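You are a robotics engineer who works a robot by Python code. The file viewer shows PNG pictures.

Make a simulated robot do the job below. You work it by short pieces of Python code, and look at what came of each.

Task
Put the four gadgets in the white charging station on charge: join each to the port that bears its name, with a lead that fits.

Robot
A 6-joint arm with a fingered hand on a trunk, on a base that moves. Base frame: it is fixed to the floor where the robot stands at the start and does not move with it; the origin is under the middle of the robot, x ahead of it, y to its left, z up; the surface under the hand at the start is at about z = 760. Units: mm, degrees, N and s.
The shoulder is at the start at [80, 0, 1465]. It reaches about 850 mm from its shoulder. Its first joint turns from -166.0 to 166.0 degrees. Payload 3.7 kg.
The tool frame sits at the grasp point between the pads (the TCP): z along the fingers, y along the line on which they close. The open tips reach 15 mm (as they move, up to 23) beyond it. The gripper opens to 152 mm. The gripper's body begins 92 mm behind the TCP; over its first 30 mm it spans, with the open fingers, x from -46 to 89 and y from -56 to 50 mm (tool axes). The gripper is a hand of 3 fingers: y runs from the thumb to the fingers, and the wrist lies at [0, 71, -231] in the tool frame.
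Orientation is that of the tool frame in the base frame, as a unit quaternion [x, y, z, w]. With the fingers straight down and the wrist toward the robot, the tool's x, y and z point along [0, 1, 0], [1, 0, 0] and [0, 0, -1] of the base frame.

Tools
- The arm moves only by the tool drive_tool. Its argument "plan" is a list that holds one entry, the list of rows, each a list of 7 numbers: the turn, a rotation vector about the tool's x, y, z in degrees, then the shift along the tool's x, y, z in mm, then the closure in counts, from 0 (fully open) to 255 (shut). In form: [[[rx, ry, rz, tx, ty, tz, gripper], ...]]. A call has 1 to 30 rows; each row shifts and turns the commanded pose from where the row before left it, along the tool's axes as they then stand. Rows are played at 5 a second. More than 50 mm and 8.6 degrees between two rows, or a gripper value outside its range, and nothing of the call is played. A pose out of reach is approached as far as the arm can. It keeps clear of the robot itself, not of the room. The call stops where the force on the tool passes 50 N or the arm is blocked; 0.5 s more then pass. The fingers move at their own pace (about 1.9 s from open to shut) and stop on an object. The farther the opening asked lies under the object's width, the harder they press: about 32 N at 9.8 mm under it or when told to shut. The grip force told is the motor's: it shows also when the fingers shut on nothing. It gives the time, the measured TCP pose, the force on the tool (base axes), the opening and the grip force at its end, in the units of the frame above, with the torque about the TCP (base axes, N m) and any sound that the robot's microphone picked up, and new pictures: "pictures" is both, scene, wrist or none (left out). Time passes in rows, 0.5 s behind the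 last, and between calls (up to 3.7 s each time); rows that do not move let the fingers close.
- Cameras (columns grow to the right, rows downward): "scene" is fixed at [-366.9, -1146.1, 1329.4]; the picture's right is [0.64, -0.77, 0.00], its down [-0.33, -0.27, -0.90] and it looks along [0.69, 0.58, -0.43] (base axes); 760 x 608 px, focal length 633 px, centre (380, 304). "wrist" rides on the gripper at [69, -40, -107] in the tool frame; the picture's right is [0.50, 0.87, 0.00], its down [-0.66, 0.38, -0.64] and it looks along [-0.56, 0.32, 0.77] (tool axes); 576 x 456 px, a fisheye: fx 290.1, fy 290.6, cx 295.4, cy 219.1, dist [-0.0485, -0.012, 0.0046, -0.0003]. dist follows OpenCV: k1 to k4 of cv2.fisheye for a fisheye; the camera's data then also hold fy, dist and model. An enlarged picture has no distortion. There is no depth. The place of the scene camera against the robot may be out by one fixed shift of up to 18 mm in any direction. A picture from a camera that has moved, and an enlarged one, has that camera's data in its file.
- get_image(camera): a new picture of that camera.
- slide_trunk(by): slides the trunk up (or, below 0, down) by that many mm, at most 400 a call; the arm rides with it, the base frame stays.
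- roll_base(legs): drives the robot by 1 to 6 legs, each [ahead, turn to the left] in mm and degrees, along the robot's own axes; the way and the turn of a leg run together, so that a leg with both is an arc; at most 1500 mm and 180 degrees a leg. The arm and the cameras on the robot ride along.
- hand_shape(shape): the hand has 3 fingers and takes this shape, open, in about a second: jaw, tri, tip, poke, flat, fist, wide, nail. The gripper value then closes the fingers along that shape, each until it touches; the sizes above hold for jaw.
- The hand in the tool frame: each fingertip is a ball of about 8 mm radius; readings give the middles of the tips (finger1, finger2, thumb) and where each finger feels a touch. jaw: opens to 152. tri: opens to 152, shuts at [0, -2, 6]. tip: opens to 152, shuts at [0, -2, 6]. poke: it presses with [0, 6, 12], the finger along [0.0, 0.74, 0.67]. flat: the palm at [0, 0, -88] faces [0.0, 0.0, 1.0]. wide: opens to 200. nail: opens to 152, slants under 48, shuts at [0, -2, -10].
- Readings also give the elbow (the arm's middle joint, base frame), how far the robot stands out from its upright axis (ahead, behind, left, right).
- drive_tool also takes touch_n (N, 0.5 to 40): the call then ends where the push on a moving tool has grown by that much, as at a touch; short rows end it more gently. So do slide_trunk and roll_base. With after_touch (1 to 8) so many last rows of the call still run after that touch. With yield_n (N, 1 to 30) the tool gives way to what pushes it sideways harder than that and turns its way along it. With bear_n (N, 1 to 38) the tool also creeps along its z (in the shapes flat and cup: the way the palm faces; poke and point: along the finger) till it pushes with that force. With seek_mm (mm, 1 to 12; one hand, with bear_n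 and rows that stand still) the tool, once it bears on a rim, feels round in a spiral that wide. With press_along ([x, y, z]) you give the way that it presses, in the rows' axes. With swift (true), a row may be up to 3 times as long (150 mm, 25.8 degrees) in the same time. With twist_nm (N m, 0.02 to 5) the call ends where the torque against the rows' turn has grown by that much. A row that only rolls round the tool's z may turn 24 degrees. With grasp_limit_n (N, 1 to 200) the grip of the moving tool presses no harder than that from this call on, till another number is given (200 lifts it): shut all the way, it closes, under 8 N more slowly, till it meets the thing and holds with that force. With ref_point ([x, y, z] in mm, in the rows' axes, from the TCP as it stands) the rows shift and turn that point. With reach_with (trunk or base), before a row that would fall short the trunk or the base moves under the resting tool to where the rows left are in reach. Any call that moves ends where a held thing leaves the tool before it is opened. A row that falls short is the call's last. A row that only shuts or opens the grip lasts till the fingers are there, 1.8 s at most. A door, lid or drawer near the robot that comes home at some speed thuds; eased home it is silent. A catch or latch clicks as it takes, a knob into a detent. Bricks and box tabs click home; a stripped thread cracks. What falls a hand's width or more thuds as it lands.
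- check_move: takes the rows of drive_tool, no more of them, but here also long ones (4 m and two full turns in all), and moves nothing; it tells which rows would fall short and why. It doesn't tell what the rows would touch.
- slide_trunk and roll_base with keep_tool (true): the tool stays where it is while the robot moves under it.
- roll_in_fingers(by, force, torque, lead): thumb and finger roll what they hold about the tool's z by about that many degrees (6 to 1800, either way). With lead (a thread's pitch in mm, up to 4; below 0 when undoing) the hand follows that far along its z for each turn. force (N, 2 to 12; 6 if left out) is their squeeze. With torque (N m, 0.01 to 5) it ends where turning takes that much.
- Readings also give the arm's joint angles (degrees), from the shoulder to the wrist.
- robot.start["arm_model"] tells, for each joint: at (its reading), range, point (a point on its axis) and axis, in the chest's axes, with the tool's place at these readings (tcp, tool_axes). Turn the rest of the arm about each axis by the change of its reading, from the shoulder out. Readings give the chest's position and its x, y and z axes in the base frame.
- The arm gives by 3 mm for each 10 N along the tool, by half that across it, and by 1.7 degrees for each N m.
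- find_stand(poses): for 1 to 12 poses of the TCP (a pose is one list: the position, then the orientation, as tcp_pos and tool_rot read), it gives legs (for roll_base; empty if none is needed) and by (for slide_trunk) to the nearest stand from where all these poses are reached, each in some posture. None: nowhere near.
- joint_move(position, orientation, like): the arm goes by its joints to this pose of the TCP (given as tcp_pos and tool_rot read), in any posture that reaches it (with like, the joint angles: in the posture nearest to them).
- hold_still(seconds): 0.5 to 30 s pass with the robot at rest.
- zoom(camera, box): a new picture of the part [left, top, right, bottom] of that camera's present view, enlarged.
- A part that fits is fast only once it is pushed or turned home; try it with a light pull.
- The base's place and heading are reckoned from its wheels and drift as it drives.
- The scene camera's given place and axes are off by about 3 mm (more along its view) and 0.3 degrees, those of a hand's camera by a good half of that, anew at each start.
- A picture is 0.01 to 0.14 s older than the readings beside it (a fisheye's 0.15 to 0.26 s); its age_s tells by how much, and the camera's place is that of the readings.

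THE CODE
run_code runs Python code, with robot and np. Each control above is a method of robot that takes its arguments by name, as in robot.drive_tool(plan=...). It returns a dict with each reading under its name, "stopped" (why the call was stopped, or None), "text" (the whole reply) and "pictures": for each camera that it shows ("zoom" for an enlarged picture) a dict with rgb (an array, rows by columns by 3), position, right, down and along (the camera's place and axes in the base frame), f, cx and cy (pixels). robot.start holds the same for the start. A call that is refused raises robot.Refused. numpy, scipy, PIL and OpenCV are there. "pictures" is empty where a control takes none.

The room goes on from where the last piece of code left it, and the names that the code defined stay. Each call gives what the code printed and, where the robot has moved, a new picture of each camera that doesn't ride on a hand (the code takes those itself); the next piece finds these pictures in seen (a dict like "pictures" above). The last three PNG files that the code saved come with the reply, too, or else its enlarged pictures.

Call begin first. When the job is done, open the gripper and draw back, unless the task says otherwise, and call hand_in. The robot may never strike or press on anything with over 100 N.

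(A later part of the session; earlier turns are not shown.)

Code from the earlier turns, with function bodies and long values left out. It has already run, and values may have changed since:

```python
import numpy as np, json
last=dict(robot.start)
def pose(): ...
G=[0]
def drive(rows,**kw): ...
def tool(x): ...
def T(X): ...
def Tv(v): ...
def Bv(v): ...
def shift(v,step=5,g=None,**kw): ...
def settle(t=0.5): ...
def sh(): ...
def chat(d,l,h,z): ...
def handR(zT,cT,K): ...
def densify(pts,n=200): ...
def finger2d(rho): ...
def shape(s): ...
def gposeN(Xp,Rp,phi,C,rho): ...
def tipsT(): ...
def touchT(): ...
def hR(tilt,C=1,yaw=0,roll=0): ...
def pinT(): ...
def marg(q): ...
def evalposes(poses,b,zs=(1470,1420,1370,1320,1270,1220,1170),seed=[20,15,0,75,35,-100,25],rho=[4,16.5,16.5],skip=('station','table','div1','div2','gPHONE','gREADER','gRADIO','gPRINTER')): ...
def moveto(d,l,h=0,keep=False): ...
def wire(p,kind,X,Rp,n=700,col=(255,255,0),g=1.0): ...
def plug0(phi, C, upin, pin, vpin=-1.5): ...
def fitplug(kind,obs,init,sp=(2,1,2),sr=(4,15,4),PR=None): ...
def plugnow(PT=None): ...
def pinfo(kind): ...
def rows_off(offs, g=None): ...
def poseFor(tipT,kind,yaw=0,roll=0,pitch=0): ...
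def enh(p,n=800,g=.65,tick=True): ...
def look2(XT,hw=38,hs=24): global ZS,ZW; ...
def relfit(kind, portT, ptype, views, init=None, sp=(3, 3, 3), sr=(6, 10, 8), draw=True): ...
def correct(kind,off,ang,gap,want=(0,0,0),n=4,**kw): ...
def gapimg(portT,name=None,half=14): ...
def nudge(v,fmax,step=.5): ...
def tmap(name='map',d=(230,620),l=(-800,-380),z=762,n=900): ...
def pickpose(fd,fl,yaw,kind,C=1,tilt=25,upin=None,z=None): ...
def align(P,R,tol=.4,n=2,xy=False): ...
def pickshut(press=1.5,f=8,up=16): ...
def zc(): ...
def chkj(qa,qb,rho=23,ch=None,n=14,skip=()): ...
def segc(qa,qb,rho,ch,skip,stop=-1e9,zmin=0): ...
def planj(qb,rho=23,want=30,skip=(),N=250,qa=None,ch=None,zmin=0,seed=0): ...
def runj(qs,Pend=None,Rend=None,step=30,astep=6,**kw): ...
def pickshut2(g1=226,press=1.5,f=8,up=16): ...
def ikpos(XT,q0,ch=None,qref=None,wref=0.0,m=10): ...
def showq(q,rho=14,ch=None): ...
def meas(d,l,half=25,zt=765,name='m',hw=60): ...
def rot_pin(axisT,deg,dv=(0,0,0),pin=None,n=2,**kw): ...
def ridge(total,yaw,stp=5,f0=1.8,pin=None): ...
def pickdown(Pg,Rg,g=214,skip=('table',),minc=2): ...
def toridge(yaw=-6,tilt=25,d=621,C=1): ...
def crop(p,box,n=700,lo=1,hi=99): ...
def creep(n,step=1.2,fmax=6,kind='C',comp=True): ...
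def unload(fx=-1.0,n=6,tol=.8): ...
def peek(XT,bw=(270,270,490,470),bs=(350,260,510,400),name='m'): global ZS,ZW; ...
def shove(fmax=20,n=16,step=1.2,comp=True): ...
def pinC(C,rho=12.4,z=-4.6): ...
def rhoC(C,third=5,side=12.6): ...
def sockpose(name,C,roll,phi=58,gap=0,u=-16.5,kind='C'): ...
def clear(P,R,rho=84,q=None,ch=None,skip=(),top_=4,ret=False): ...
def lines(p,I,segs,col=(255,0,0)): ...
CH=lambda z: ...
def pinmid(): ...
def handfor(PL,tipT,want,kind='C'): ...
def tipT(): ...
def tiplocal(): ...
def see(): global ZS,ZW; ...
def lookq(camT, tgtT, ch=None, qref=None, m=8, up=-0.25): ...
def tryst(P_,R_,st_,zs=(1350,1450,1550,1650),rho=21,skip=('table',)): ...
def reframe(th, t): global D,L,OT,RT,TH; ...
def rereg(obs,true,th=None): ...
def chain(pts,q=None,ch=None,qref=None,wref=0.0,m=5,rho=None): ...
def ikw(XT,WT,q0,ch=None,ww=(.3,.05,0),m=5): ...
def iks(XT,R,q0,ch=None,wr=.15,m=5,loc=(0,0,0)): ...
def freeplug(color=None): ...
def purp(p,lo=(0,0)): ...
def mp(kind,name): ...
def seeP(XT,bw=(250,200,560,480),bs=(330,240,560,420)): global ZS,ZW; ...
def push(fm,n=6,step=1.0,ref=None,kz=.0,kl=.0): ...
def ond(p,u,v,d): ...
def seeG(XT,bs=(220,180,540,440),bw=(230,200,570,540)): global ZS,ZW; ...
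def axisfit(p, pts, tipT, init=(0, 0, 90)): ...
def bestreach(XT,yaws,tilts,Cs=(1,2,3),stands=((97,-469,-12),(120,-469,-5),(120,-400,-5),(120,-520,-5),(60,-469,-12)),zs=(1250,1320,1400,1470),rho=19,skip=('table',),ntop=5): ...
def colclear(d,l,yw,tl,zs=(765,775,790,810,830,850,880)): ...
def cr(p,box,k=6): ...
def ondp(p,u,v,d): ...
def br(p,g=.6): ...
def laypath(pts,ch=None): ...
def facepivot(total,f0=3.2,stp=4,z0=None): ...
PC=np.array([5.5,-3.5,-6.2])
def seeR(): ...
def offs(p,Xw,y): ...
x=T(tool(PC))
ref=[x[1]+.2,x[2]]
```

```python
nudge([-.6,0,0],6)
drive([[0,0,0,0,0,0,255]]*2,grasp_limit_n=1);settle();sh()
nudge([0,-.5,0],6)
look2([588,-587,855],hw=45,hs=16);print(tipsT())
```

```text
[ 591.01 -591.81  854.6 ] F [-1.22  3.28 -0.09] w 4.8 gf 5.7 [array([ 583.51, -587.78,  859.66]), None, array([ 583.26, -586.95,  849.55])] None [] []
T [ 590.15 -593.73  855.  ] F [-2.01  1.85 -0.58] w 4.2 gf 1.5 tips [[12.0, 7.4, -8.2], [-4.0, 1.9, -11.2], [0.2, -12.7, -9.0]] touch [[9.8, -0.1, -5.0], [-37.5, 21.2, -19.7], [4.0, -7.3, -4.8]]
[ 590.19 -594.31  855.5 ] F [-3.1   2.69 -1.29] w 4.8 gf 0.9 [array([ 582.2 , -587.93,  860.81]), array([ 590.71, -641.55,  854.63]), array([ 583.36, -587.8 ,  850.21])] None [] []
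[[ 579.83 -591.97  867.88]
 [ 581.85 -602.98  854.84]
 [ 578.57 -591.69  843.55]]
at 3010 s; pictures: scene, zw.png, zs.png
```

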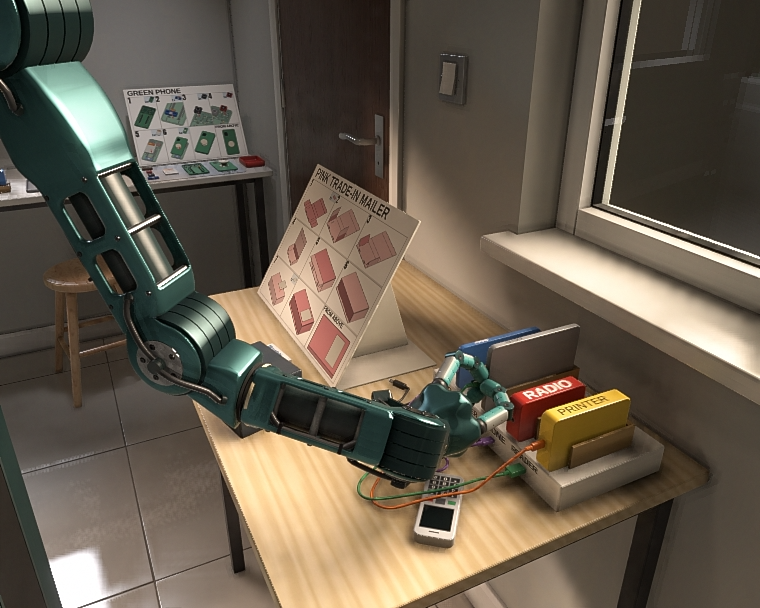

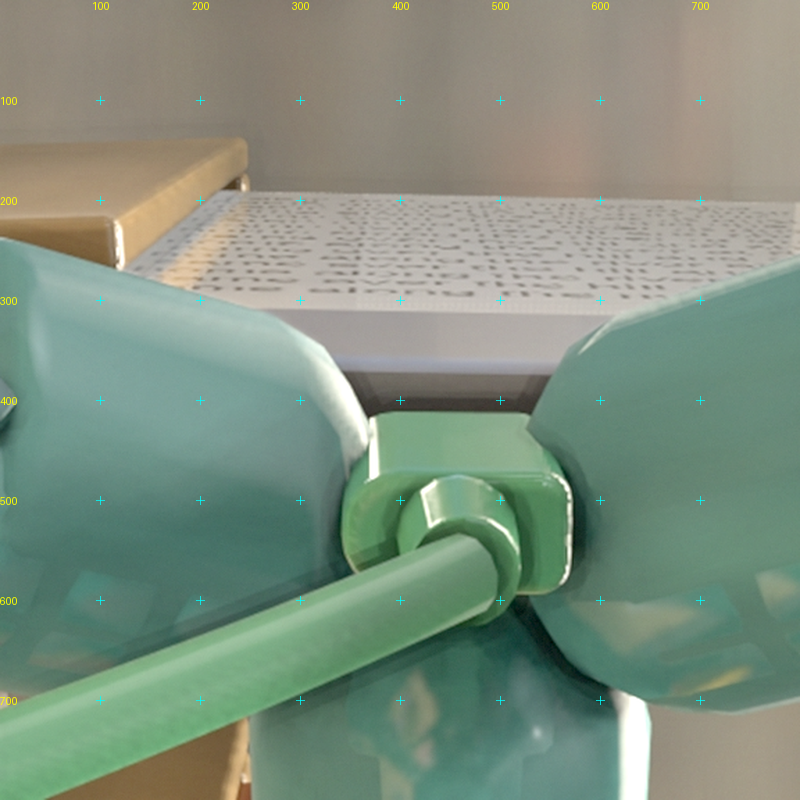

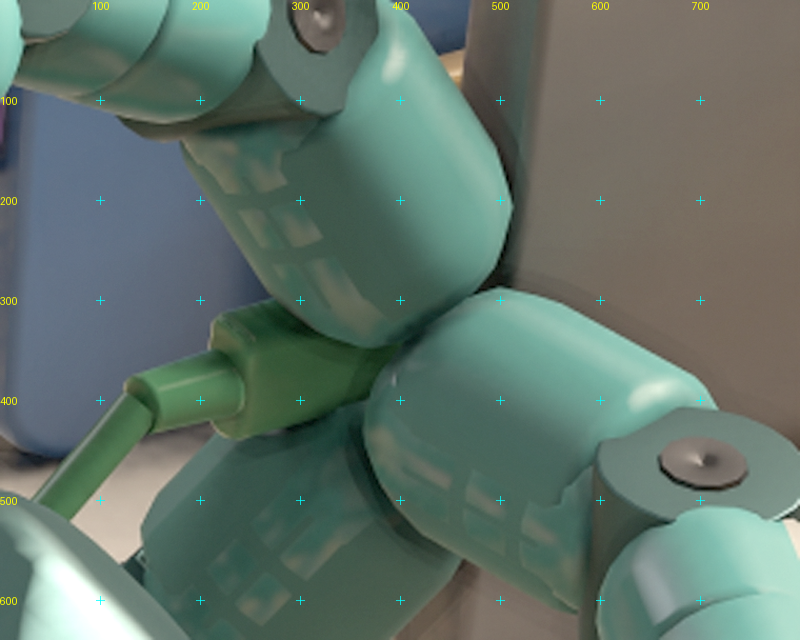

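```python
drive([[0,0,0,0,0,0,255]]*1,grasp_limit_n=3)
nudge([-1.5,1.5,.3],8);nudge([-1,.3,0],8);nudge([-1,0,0],8);nudge([-1,0,0],8);nudge([-1.5,0,0],8)
shift([-10,0,0],step=1.5);settle();sh()
look2([578,-587,855],hw=55,hs=22)
```

```text
[ 589.93 -593.76  855.3 ] F [-0.48  0.01 -0.21] w 4.2 gf 3.2 [array([ 583.43, -588.01,  859.67]), None, array([ 583.17, -589.15,  850.92])] None [] []
[ 589.53 -593.19  855.7 ] F [0.73 0.02 0.07] w 4.0 gf 2.7 [array([ 582.94, -587.79,  860.73]), None, array([ 582.76, -588.51,  850.08])] None [] []
[ 586.78 -592.53  855.1 ] F [ 0.67 -0.02  0.29] w 3.9 gf 3.7 [array([ 579.5 , -587.8 ,  860.04]), None, array([ 580.61, -588.3 ,  850.96])] None [] []
[ 586.3  -593.95  855.5 ] F [0.33 0.01 0.16] w 3.9 gf 2.9 [array([ 579.85, -588.85,  860.1 ]), None, array([ 578.75, -588.61,  851.02])] None [] []
[ 584.84 -592.89  854.5 ] F [0.47 0.13 0.3 ] w 3.9 gf 2.4 [array([ 577.66, -587.19,  859.61]), None, array([ 576.59, -588.42,  850.05])] None [] []
T [ 575.34 -593.72  856.1 ] F [-0.26  0.57 -0.71] w 3.8 gf 3.1 tips [[12.0, 7.4, -8.2], [-4.0, 2.1, -11.8], [0.1, -12.8, -9.1]] touch [[8.9, -0.1, -4.3], None, [4.1, -8.2, -3.8]]
at 3020 s; pictures: scene, zw.png, zs.png
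```

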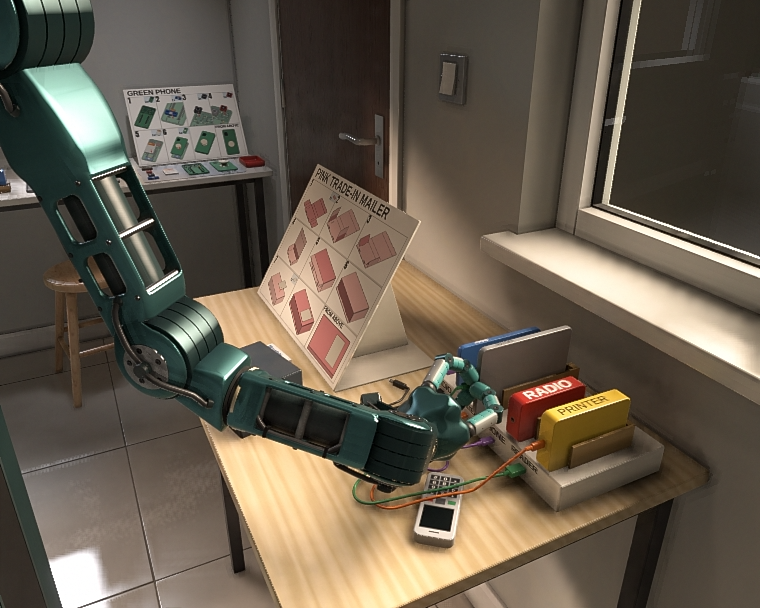

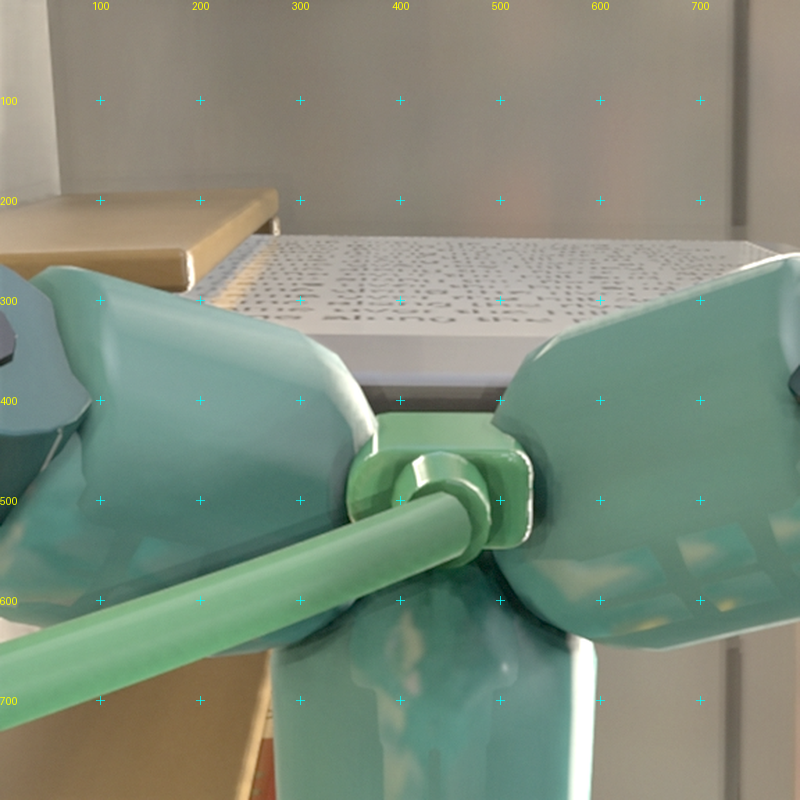

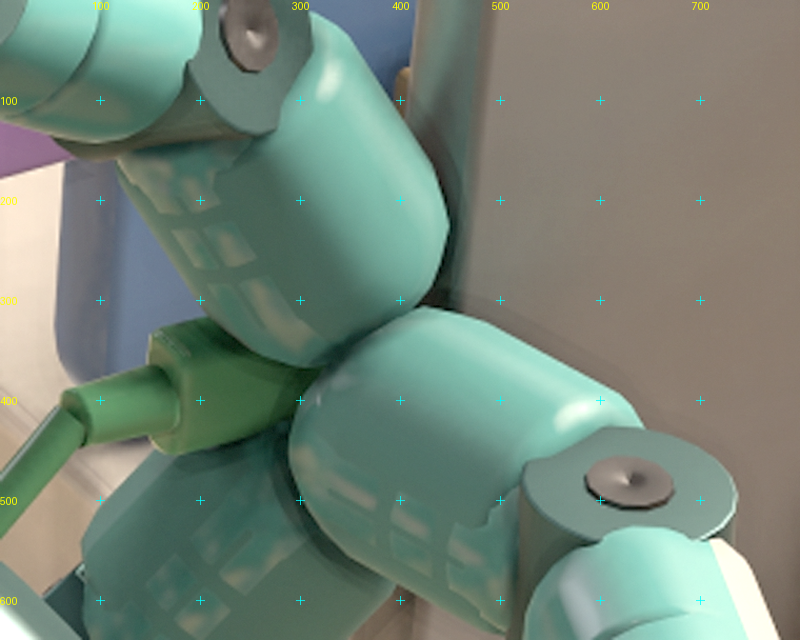

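```python
P,R=pose()
def rowT(v,g): return [0,0,0,*(pose()[1].T@Bv(v)).tolist(),g]
G[0]=232
drive([rowT([0,0,0],232)]*2+[rowT([-1.65,.7,0],232)]*5+[rowT([-1.65,0,0],232)]*5);settle();sh()
look2([566,-589,855],hw=55,hs=22);print(tipsT())
```

```text
T [ 559.34 -590.4   855.9 ] F [-0.04 -0.16  0.14] w 13.3 gf 0.0 tips [[13.2, 8.2, -9.9], [-12.7, 7.3, -9.8], [0.6, -15.2, -10.0]] touch None
[[ 547.11 -588.27  869.52]
 [ 556.6  -607.8   855.36]
 [ 547.01 -586.87  842.98]]
at 3024 s; pictures: scene, zw.png, zs.png
```

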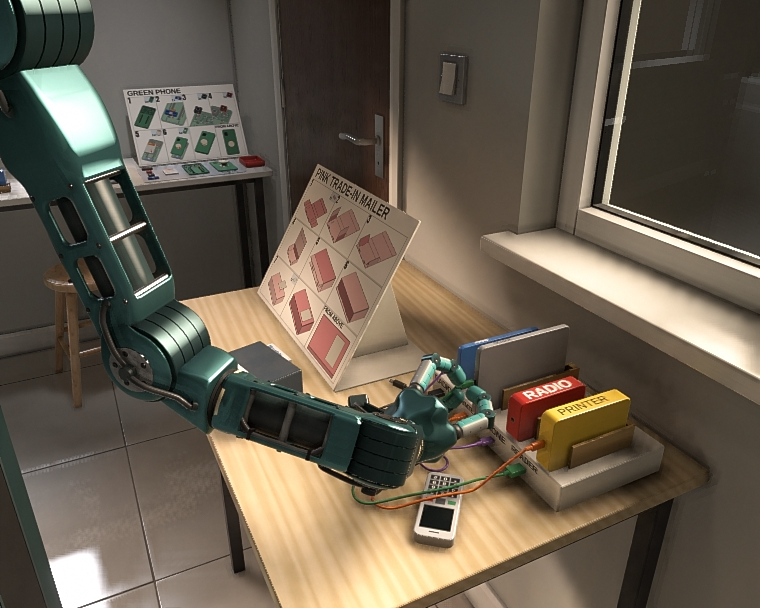

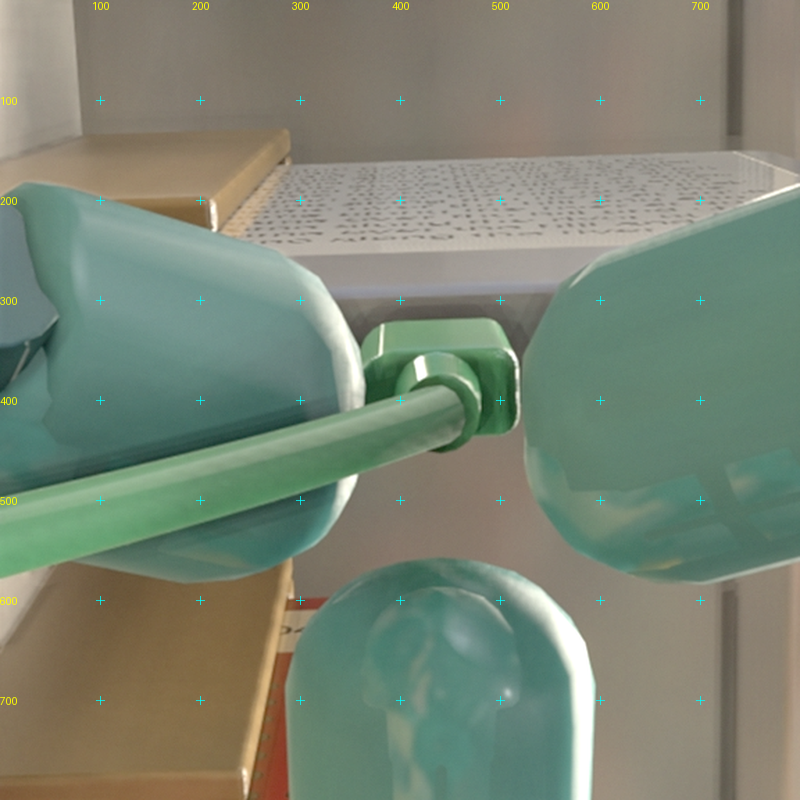

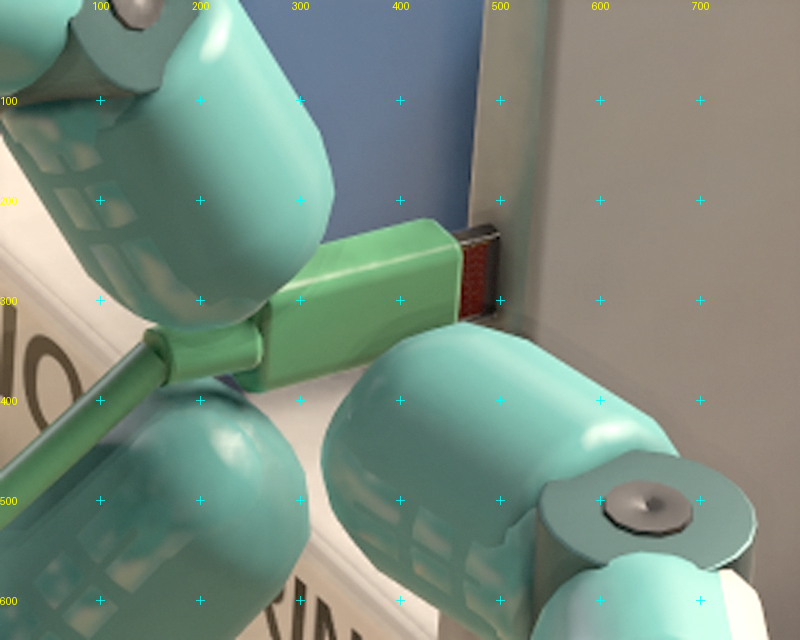

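```python
shift([0,1.2,0],step=.6)
G[0]=247;drive([[0,0,0,0,0,0,238],[0,0,0,0,0,0,243],[0,0,0,0,0,0,247],[0,0,0,0,0,0,247]],grasp_limit_n=8);settle();sh()
look2([566,-589,855],hw=55,hs=22);print(tipsT())
```

```text
T [ 557.59 -588.2   855.2 ] F [ 0.06 -0.23  0.23] w 4.5 gf 1.0 tips [[8.2, 5.5, -9.5], [-7.1, 4.0, -11.8], [0.0, -10.9, -9.7]] touch [[4.9, -0.3, -8.0], None, [-0.4, -5.4, -3.8]]
[[ 547.06 -588.49  863.96]
 [ 550.29 -600.54  854.68]
 [ 546.59 -587.04  845.68]]
at 3027 s; pictures: scene, zw.png, zs.png
```

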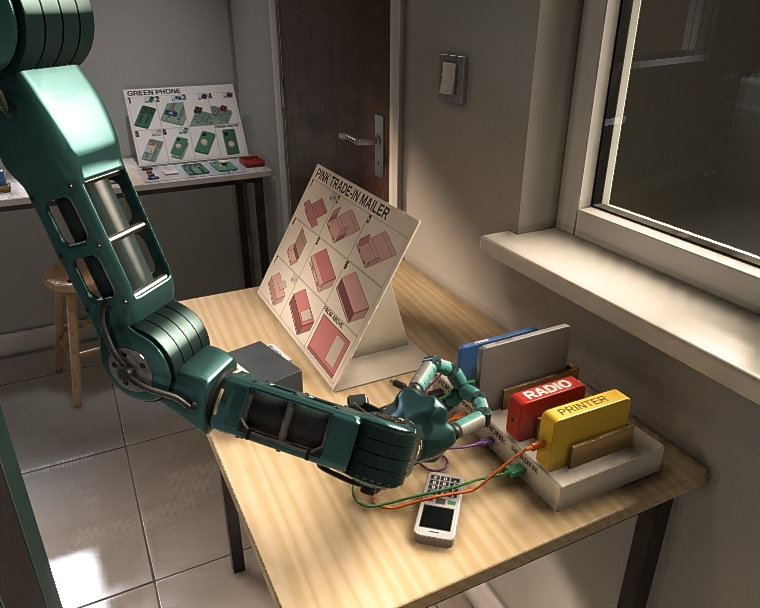

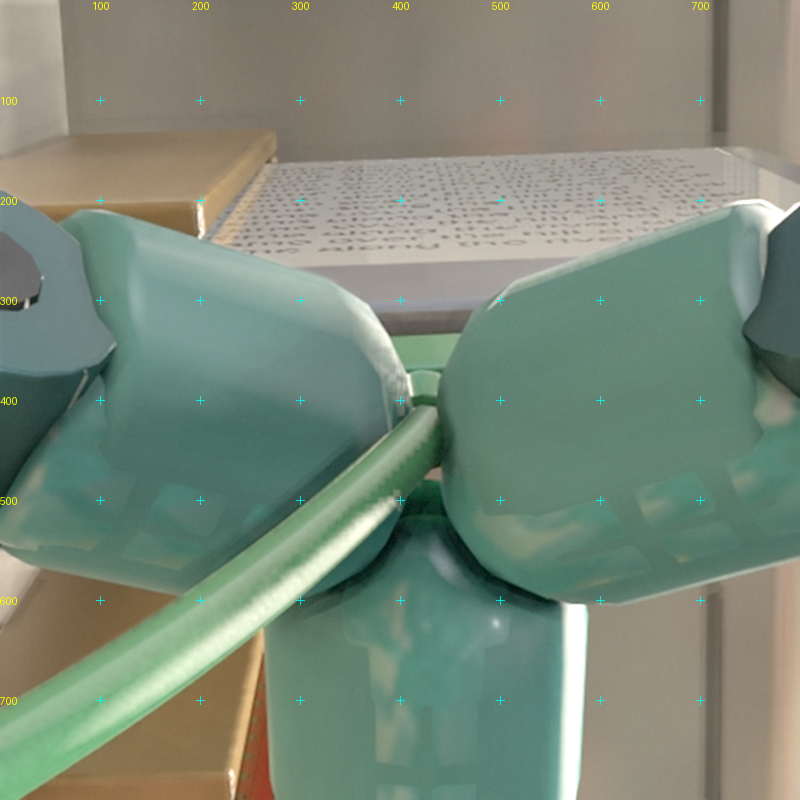

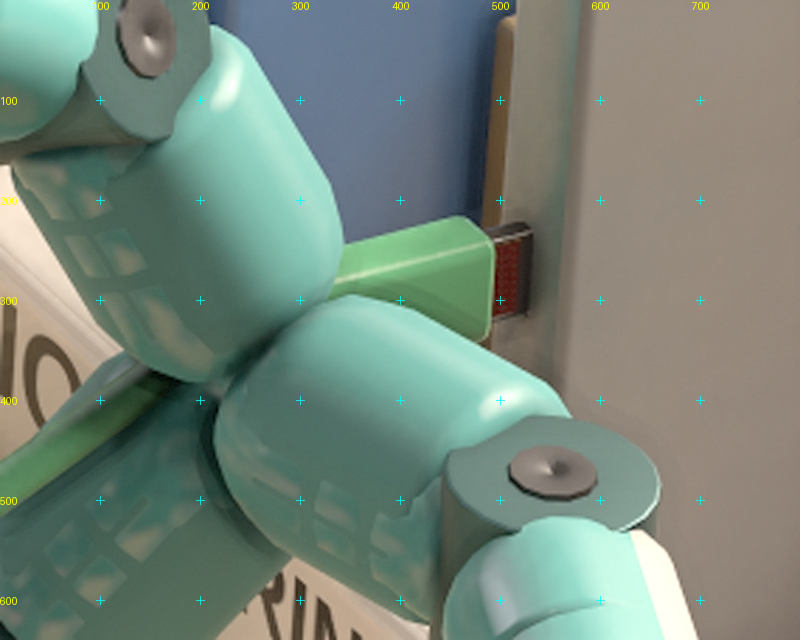

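```python
shift([16,0,0],step=1.2,touch_n=2.5);settle();sh()
h=shove(fmax=5.5,n=6,step=1.0)
look2([582,-589,855],hw=55,hs=22);print(tipsT())
```

```text
STOP: stopped in row 13: the force on the tool changed by as much as was asked; the commanded pose now lies on the row's line, as far along as the tool got []
T [ 570.24 -588.25  855.8 ] F [-0.67 -0.12  0.46] w 3.8 gf 0.4 tips [[8.2, 5.5, -9.5], [-7.0, 3.3, -10.2], [0.0, -10.9, -9.7]] touch [[5.3, -1.1, -6.8], None, [0.5, -5.0, -2.3]]
[ 570.57 -588.38  855.4 ] F [-2.5  -0.04 -0.31] w 3.9 gf 0.4 [array([ 562.7, -586.6,  858. ]), None, array([ 566.7, -586.9,  850.9])] None
[ 570.46 -588.21  855.  ] F [-4.03  0.02  0.09] w 4.1 gf 0.3 [array([ 565.4, -586.6,  858.7]), None, array([ 567.1, -586.8,  851.1])] None
[ 570.52 -588.3   854.9 ] F [-4.94 -0.26 -0.2 ] w 4.1 gf 0.3 [array([ 564. , -586.9,  859. ]), None, array([ 566.6, -586.9,  850.8])] None
[ 570.85 -588.07  854.7 ] F [-6.71 -0.21 -0.14] w 4.5 gf 1.4 [array([ 565.8, -587.9,  858.9]), None, array([ 567.2, -586.9,  850.5])] None
[[ 560.3  -588.36  863.44]
 [ 564.83 -599.33  853.66]
 [ 559.86 -586.91  845.17]]
at 3035 s; pictures: scene, zw.png, zs.png
```

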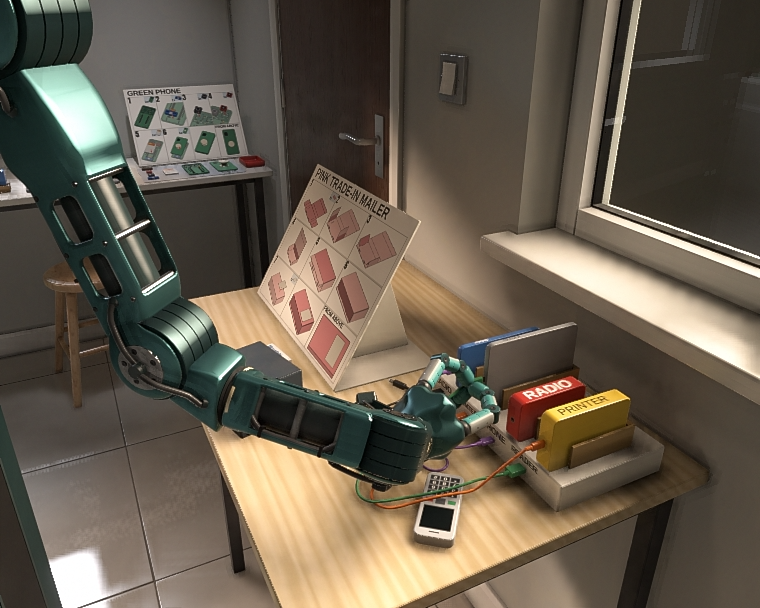

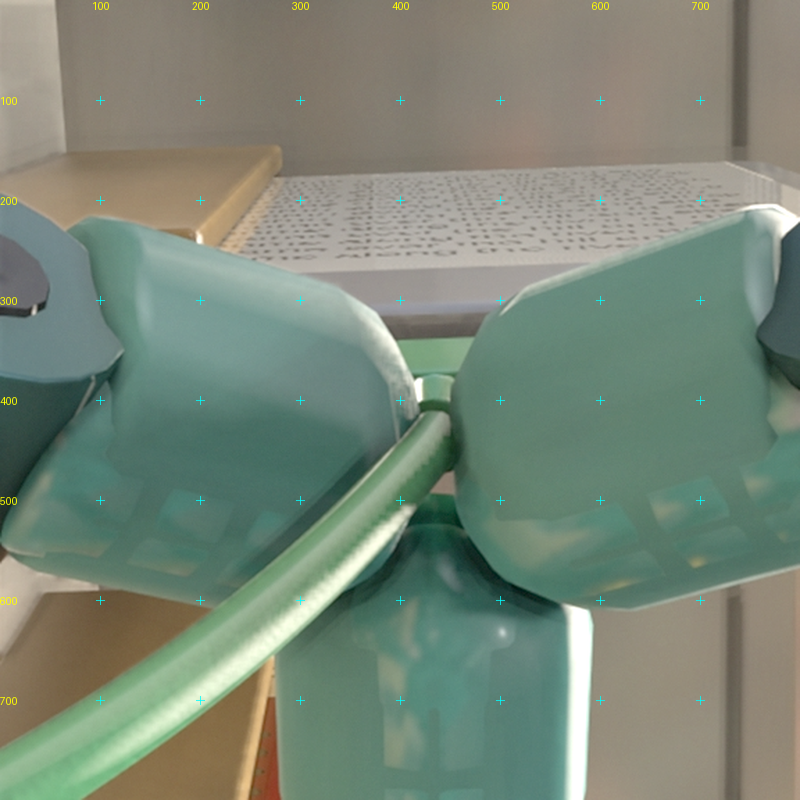

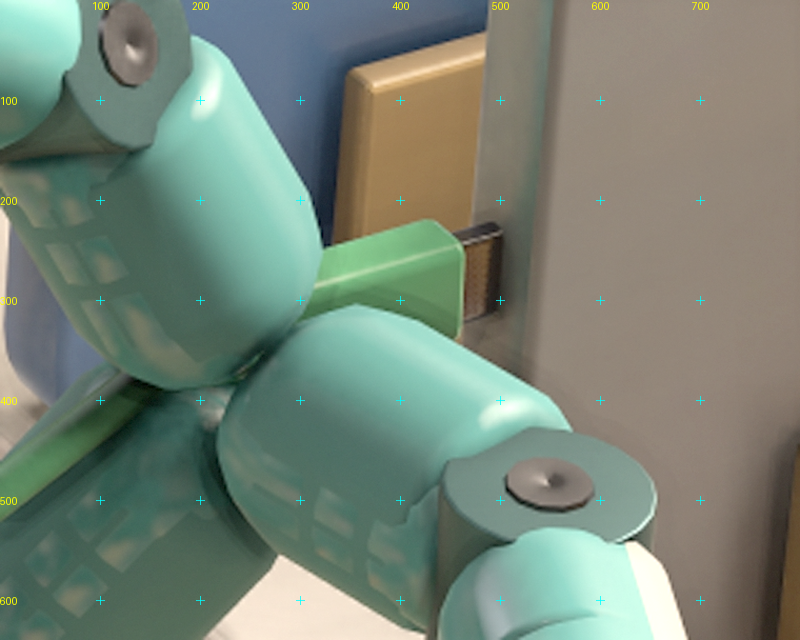

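```python
drive([[0,0,0,0,0,0,247]],grasp_limit_n=15);settle()
x=T(tool(PC));ref=[x[1]-.4,x[2]+.3];print(x)
h=push(13,n=6,step=1.0,ref=ref)
F=Tv(last['mean force'])
if not h and abs(F[1])<3: h=push(20.5,n=7,step=.9,ref=ref)
look2([584,-589,855],hw=55,hs=22)
```

```text
[ 562.43 -584.67  854.42]
[ 563.22 -585.1   856.02] F [-8.87  0.08  0.32] w 4.8 gf 0.4 [[3.9, 2.4, -5.0], None, [-0.5, -6.1, -2.7]] None
[ 563.27 -585.19  855.92] F [-9.24 -0.09  0.55] w 4.8 gf 0.8 [[3.9, 2.0, -4.3], None, [-0.2, -4.4, -2.9]] None
[ 563.22 -585.09  854.51] F [-11.17  -0.12   0.21] w 4.7 gf 1.8 [[3.5, 2.5, -3.5], None, [-0.8, -5.3, -4.1]] None
[ 563.5  -585.14  854.71] F [-11.69  -0.31   0.59] w 5.3 gf 3.0 [[4.0, 3.1, -3.7], None, [-0.1, -4.7, -5.7]] None
[ 565.72 -585.19  854.  ] F [-12.07  -0.09   0.63] w 6.0 gf 3.2 [[5.0, 2.1, -4.6], None, [1.4, -5.2, -7.5]] None
[ 565.86 -585.6   853.5 ] F [-14.14   0.08   0.97] w 5.2 gf 2.7 [[4.4, 2.0, -4.5], None, [2.7, -5.3, -7.3]] None
[ 567.82 -585.1   855.1 ] F [-14.3   -0.28   0.98] w 5.9 gf 3.6 [[5.5, 2.4, -5.0], None, [1.1, -5.1, -6.6]] None
[ 566.18 -584.65  855.  ] F [-16.27  -0.16   1.04] w 5.8 gf 3.0 [[4.7, 2.0, -4.9], None, [2.0, -5.2, -6.9]] None
[ 566.39 -584.65  855.2 ] F [-16.5   -0.08   0.94] w 5.9 gf 5.1 [[4.8, 2.6, -5.0], None, [0.6, -5.0, -7.6]] None
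[ 566.55 -586.1   855.61] F [-17.89  -0.84   1.51] w 6.4 gf 5.8 [[5.0, 2.2, -5.9], None, [1.0, -5.0, -7.6]] None
[ 566.55 -586.09  855.11] F [-19.01  -1.24   1.77] w 6.4 gf 6.0 [[4.3, 2.7, -5.7], None, [0.5, -5.5, -7.7]] None
[ 566.74 -585.85  855.51] F [-21.32  -1.8    1.61] w 6.5 gf 6.6 [[4.4, 2.5, -6.4], None, [0.9, -3.4, -6.8]] None
at 3049 s; pictures: scene, zw.png, zs.png
```

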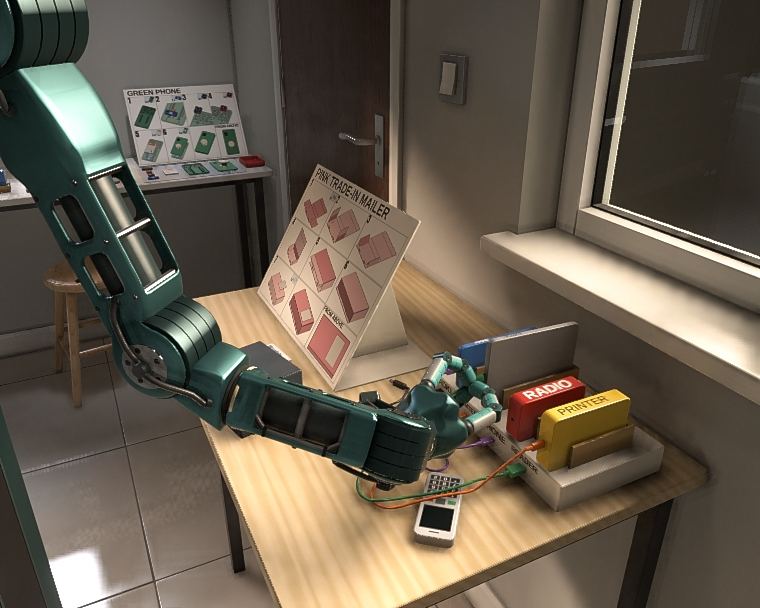

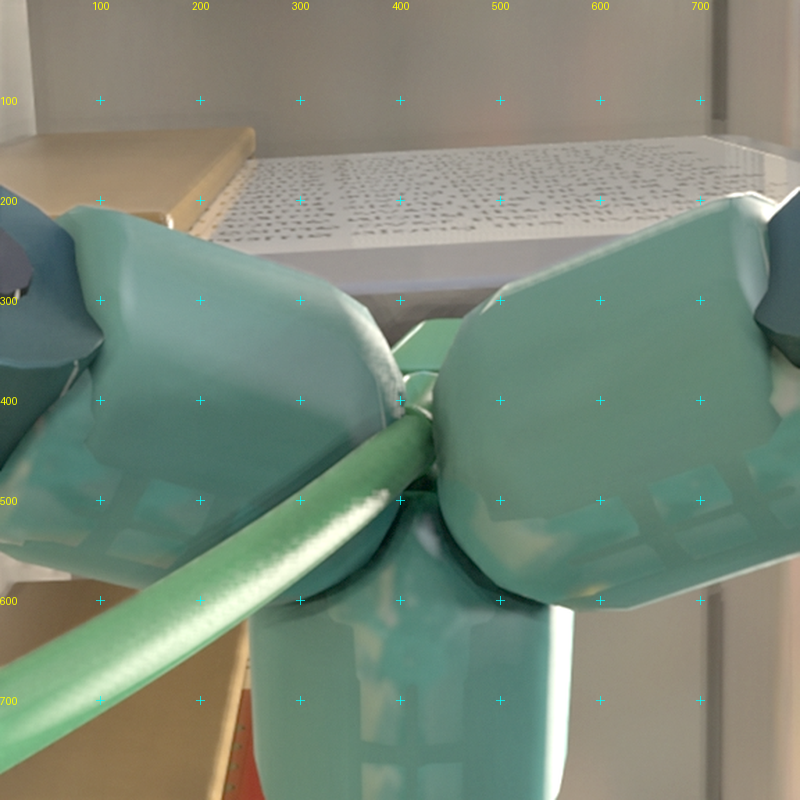

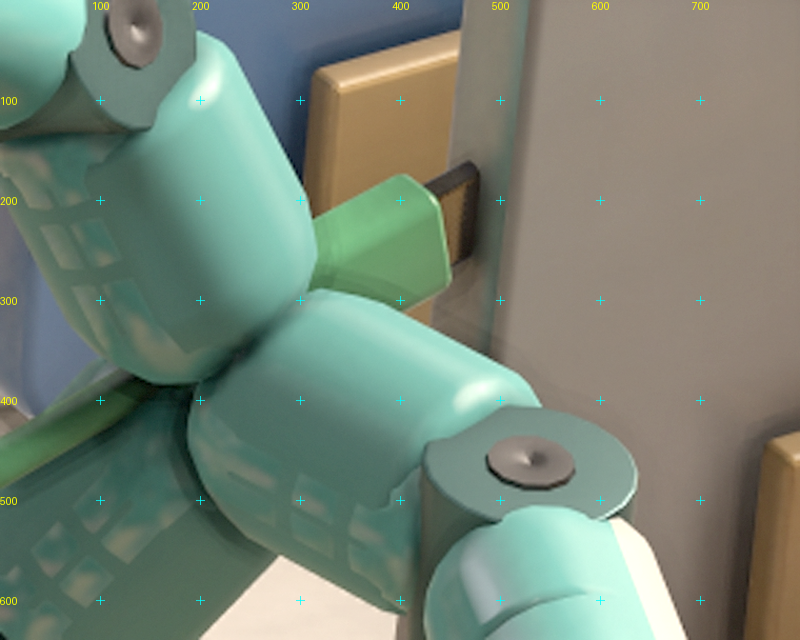

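```python
nudge([-3,0,0],40);nudge([-3,0,0],40);nudge([-3,0,0],40)
for i in range(3):
    if Tv(last['mean force'])[0]<-3.5: nudge([-1.5,0,0],40)
look2([584,-589,855],hw=55,hs=22)
```

```text
[ 574.81 -588.01  854.6 ] F [-16.69  -0.54   1.19] w 6.1 gf 5.2 [array([ 567.35, -587.85,  858.87]), None, array([ 565.76, -587.96,  849.95])] None [] []
[ 574.63 -588.63  854.6 ] F [-11.41  -1.22   0.95] w 5.8 gf 3.8 [array([ 568.43, -587.6 ,  858.7 ]), None, array([ 565.79, -588.36,  851.17])] None [] []
[ 572.96 -588.68  855.4 ] F [-7.44 -0.97  0.7 ] w 4.6 gf 0.8 [array([ 567.5 , -587.61,  859.95]), None, array([ 563.11, -587.41,  852.07])] None [] []
[ 572.57 -588.46  855.  ] F [-4.62 -1.16  0.44] w 4.5 gf 0.7 [array([ 566.94, -587.  ,  859.23]), None, array([ 563.15, -586.75,  852.29])] None [] []
[ 572.35 -588.13  855.2 ] F [-2.37 -0.84  0.07] w 3.7 gf 0.2 [array([ 568.53, -585.77,  859.4 ]), None, array([ 563.85, -585.8 ,  852.87])] None [] []
at 3059 s; pictures: scene, zw.png, zs.png
```

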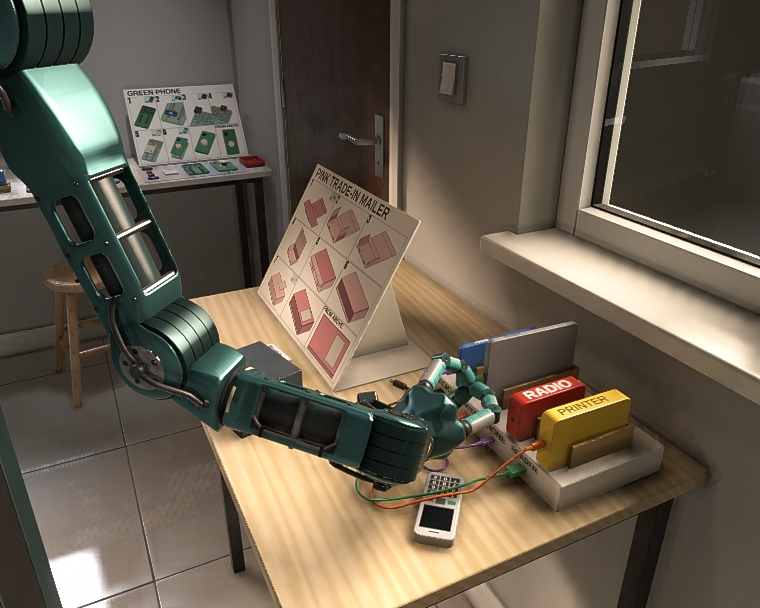

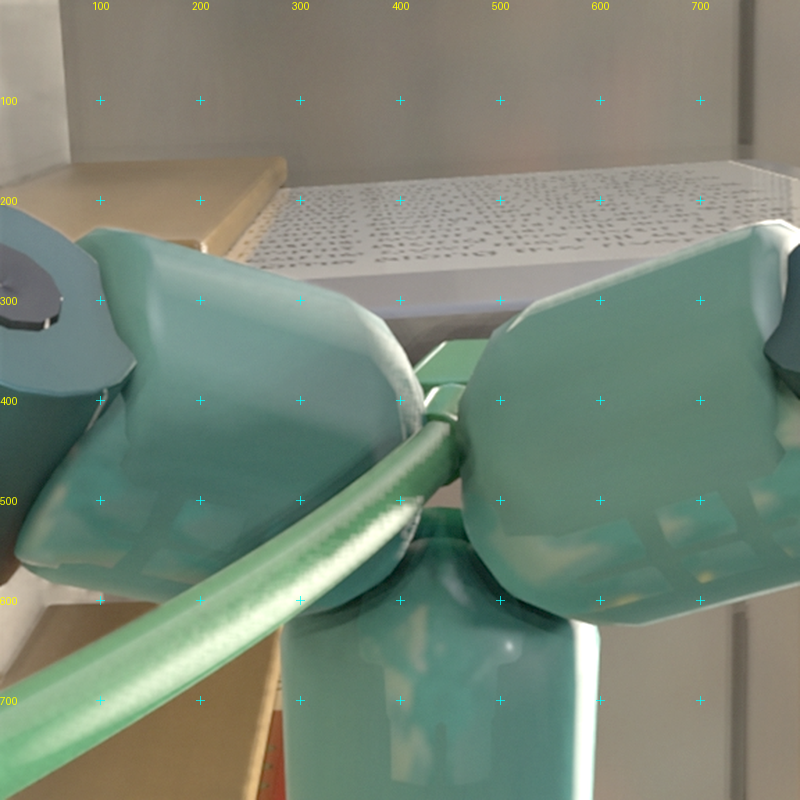

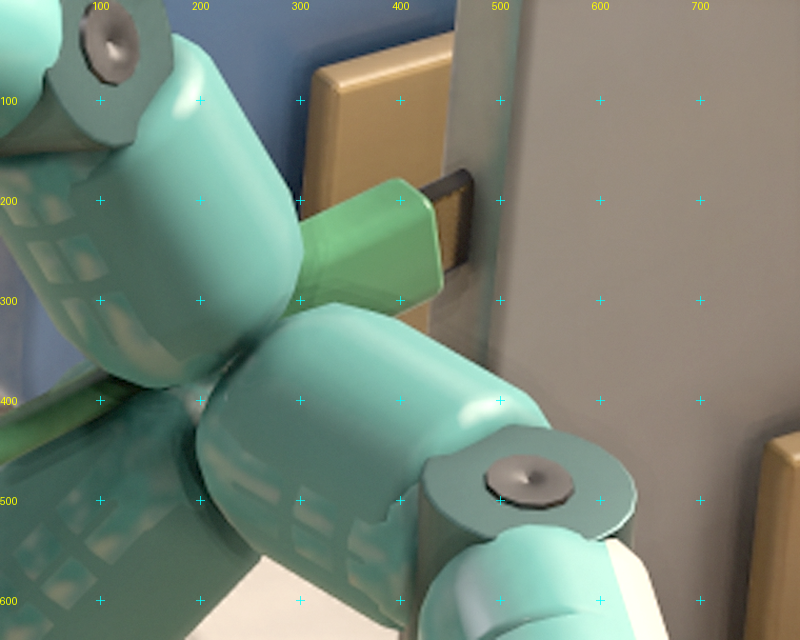

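```python
nudge([-1.5,0,0],40);nudge([-1.2,0,0],40)
look2([584,-589,855],hw=55,hs=22)
```

```text
[ 571.73 -587.59  855.1 ] F [-0.35 -0.59 -0.25] w 3.4 gf 0.6 [array([ 566.79, -585.87,  858.72]), None, array([ 563.02, -585.26,  852.81])] None [] []
[ 570.49 -588.08  855.5 ] F [-0.47 -0.39 -0.38] w 3.3 gf 0.9 [array([ 562.26, -585.35,  857.18]), None, array([ 562.45, -586.04,  853.13])] None [] []
at 3061 s; pictures: scene, zw.png, zs.png
```

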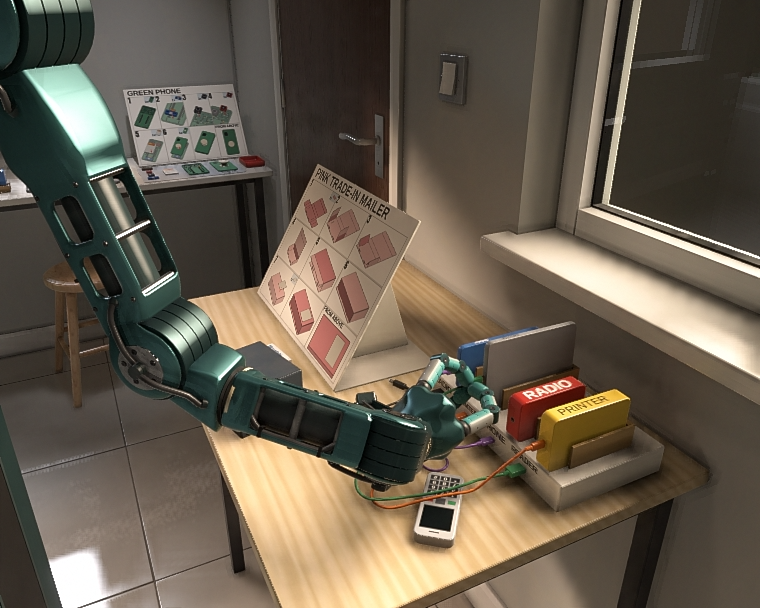

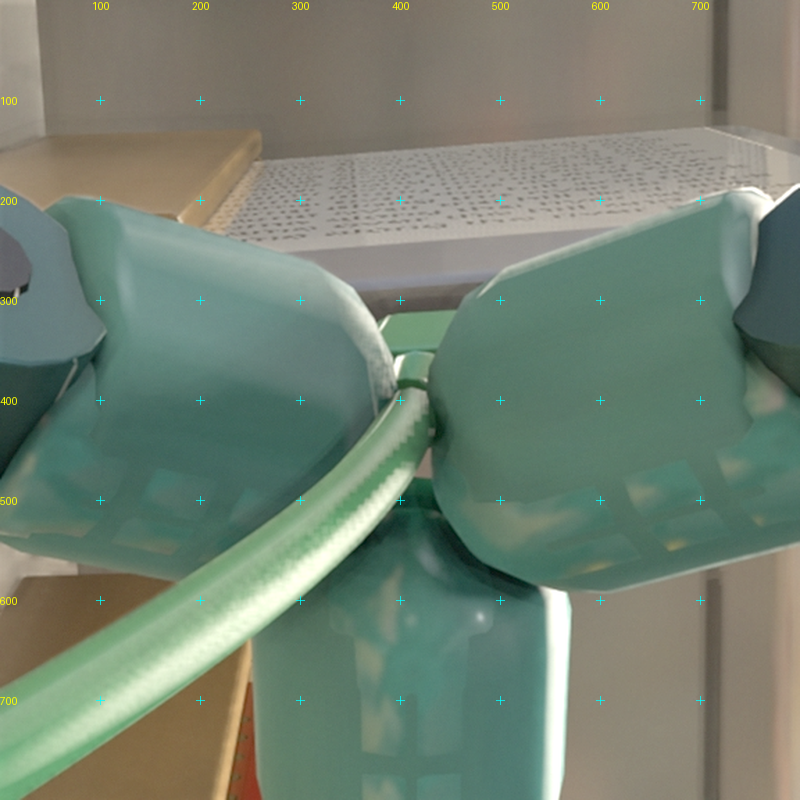

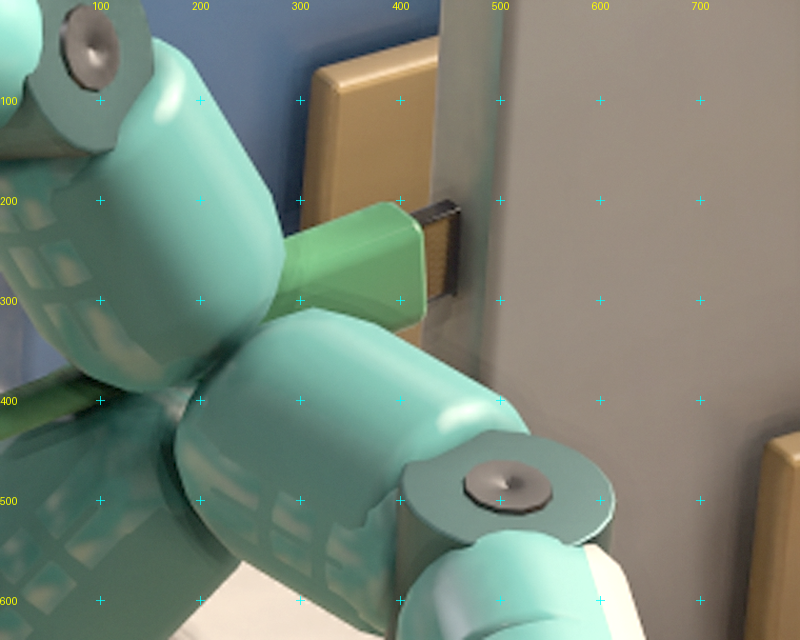

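```python
nudge([-.3,-.3,1.5],5);nudge([0,-.3,1.5],5)
look2([584,-589,855],hw=55,hs=22)
```

```text
[ 569.68 -587.78  856.9 ] F [-0.24 -0.15 -0.2 ] w 3.0 gf 0.6 [array([ 561.57, -585.32,  858.88]), None, array([ 565.23, -585.3 ,  852.55])] None [] []
[ 571.36 -589.17  857.3 ] F [-0.4  -0.24  0.02] w 3.0 gf 0.3 [array([ 563.78, -586.44,  859.42]), None, array([ 567.21, -586.18,  853.74])] None [] []
at 3065 s; pictures: scene, zw.png, zs.png
```

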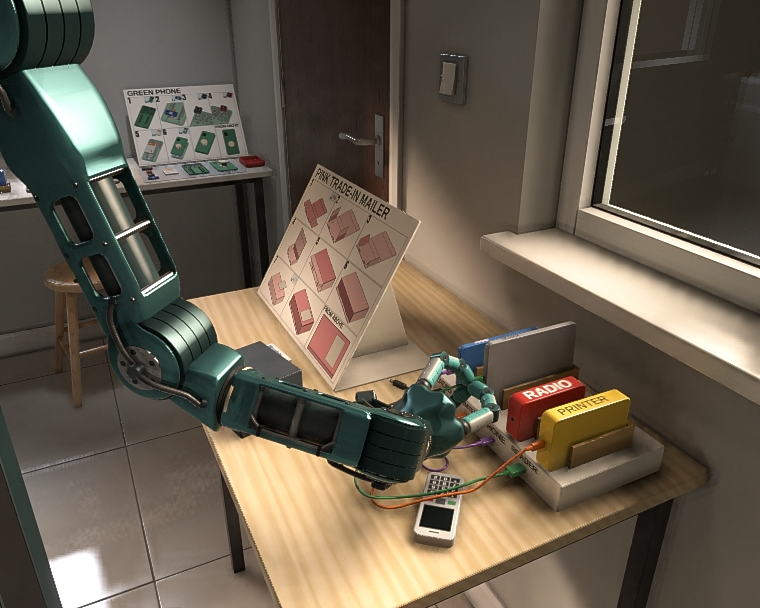

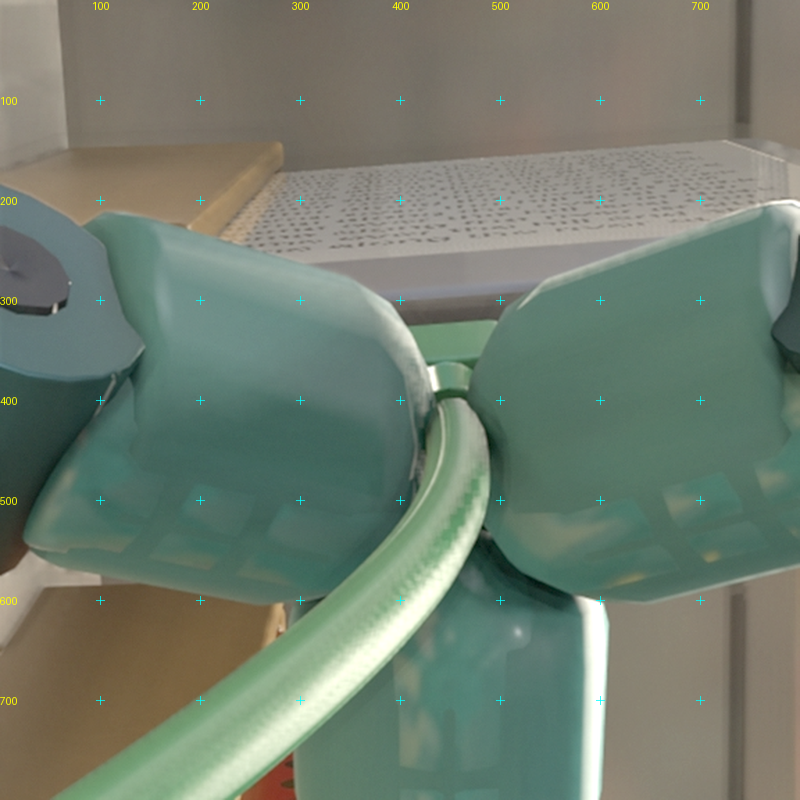

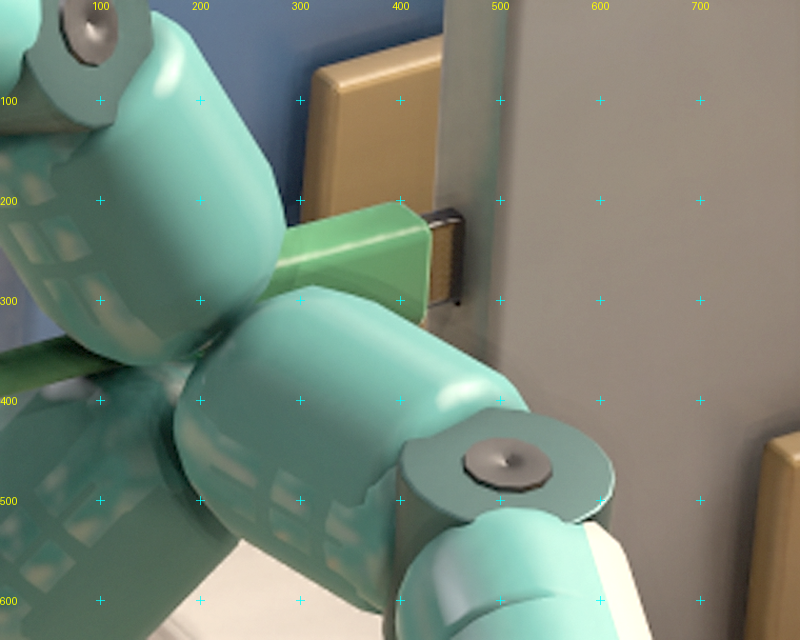

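```python
nudge([0,-1.0,1.7],5)
x=T(tool(PC));ref=[x[1],x[2]];print(x)
h=push(10.5,n=9,step=1.1,ref=ref)
look2([584,-589,855],hw=55,hs=22)
```

```text
[ 569.39 -588.95  859.7 ] F [ 0.42  0.02 -0.67] w 3.0 gf 0.5 [array([ 562.82, -586.75,  862.  ]), None, array([ 565.39, -587.26,  856.08])] None [] []
[ 561.04 -585.61  859.43]
[ 562.69 -586.78  860.23] F [-2.14 -0.04 -0.38] w 3.3 gf 0.6 [[6.4, -1.5, -6.3], None, [0.0, -4.7, -2.8]] None
[ 562.88 -586.53  860.23] F [-3.12 -0.18 -0.8 ] w 3.4 gf 0.9 [[6.1, -1.9, -5.4], None, [0.7, -5.4, -3.0]] None
[ 562.57 -586.28  860.52] F [-4.25 -0.03 -0.18] w 3.7 gf 0.1 [[4.4, 0.4, -4.1], None, [0.5, -5.4, -5.1]] None
[ 563.98 -586.02  858.31] F [-4.8   0.22 -0.14] w 3.7 gf 0.6 [[6.0, 2.3, -3.1], None, [0.9, -4.4, -6.6]] None
[ 564.57 -585.97  858.7 ] F [-6.57 -0.67  0.1 ] w 3.9 gf 0.5 [[5.5, 1.3, -3.6], None, [2.3, -5.4, -6.4]] None
[ 563.74 -584.24  860.6 ] F [-7.15 -0.07  0.54] w 4.0 gf 0.4 [[5.3, 1.8, -3.2], None, [1.2, -5.2, -5.4]] None
[ 564.11 -584.59  860.3 ] F [-9.01 -0.32  0.71] w 4.4 gf 0.9 [[5.0, 1.6, -3.4], None, [1.7, -4.6, -4.6]] None
[ 565.51 -585.95  857.91] F [-11.36  -0.04   0.55] w 4.7 gf 0.3 [[4.6, 2.6, -3.4], None, [2.4, -5.5, -6.3]] None
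at 3077 s; pictures: scene, zw.png, zs.png
```

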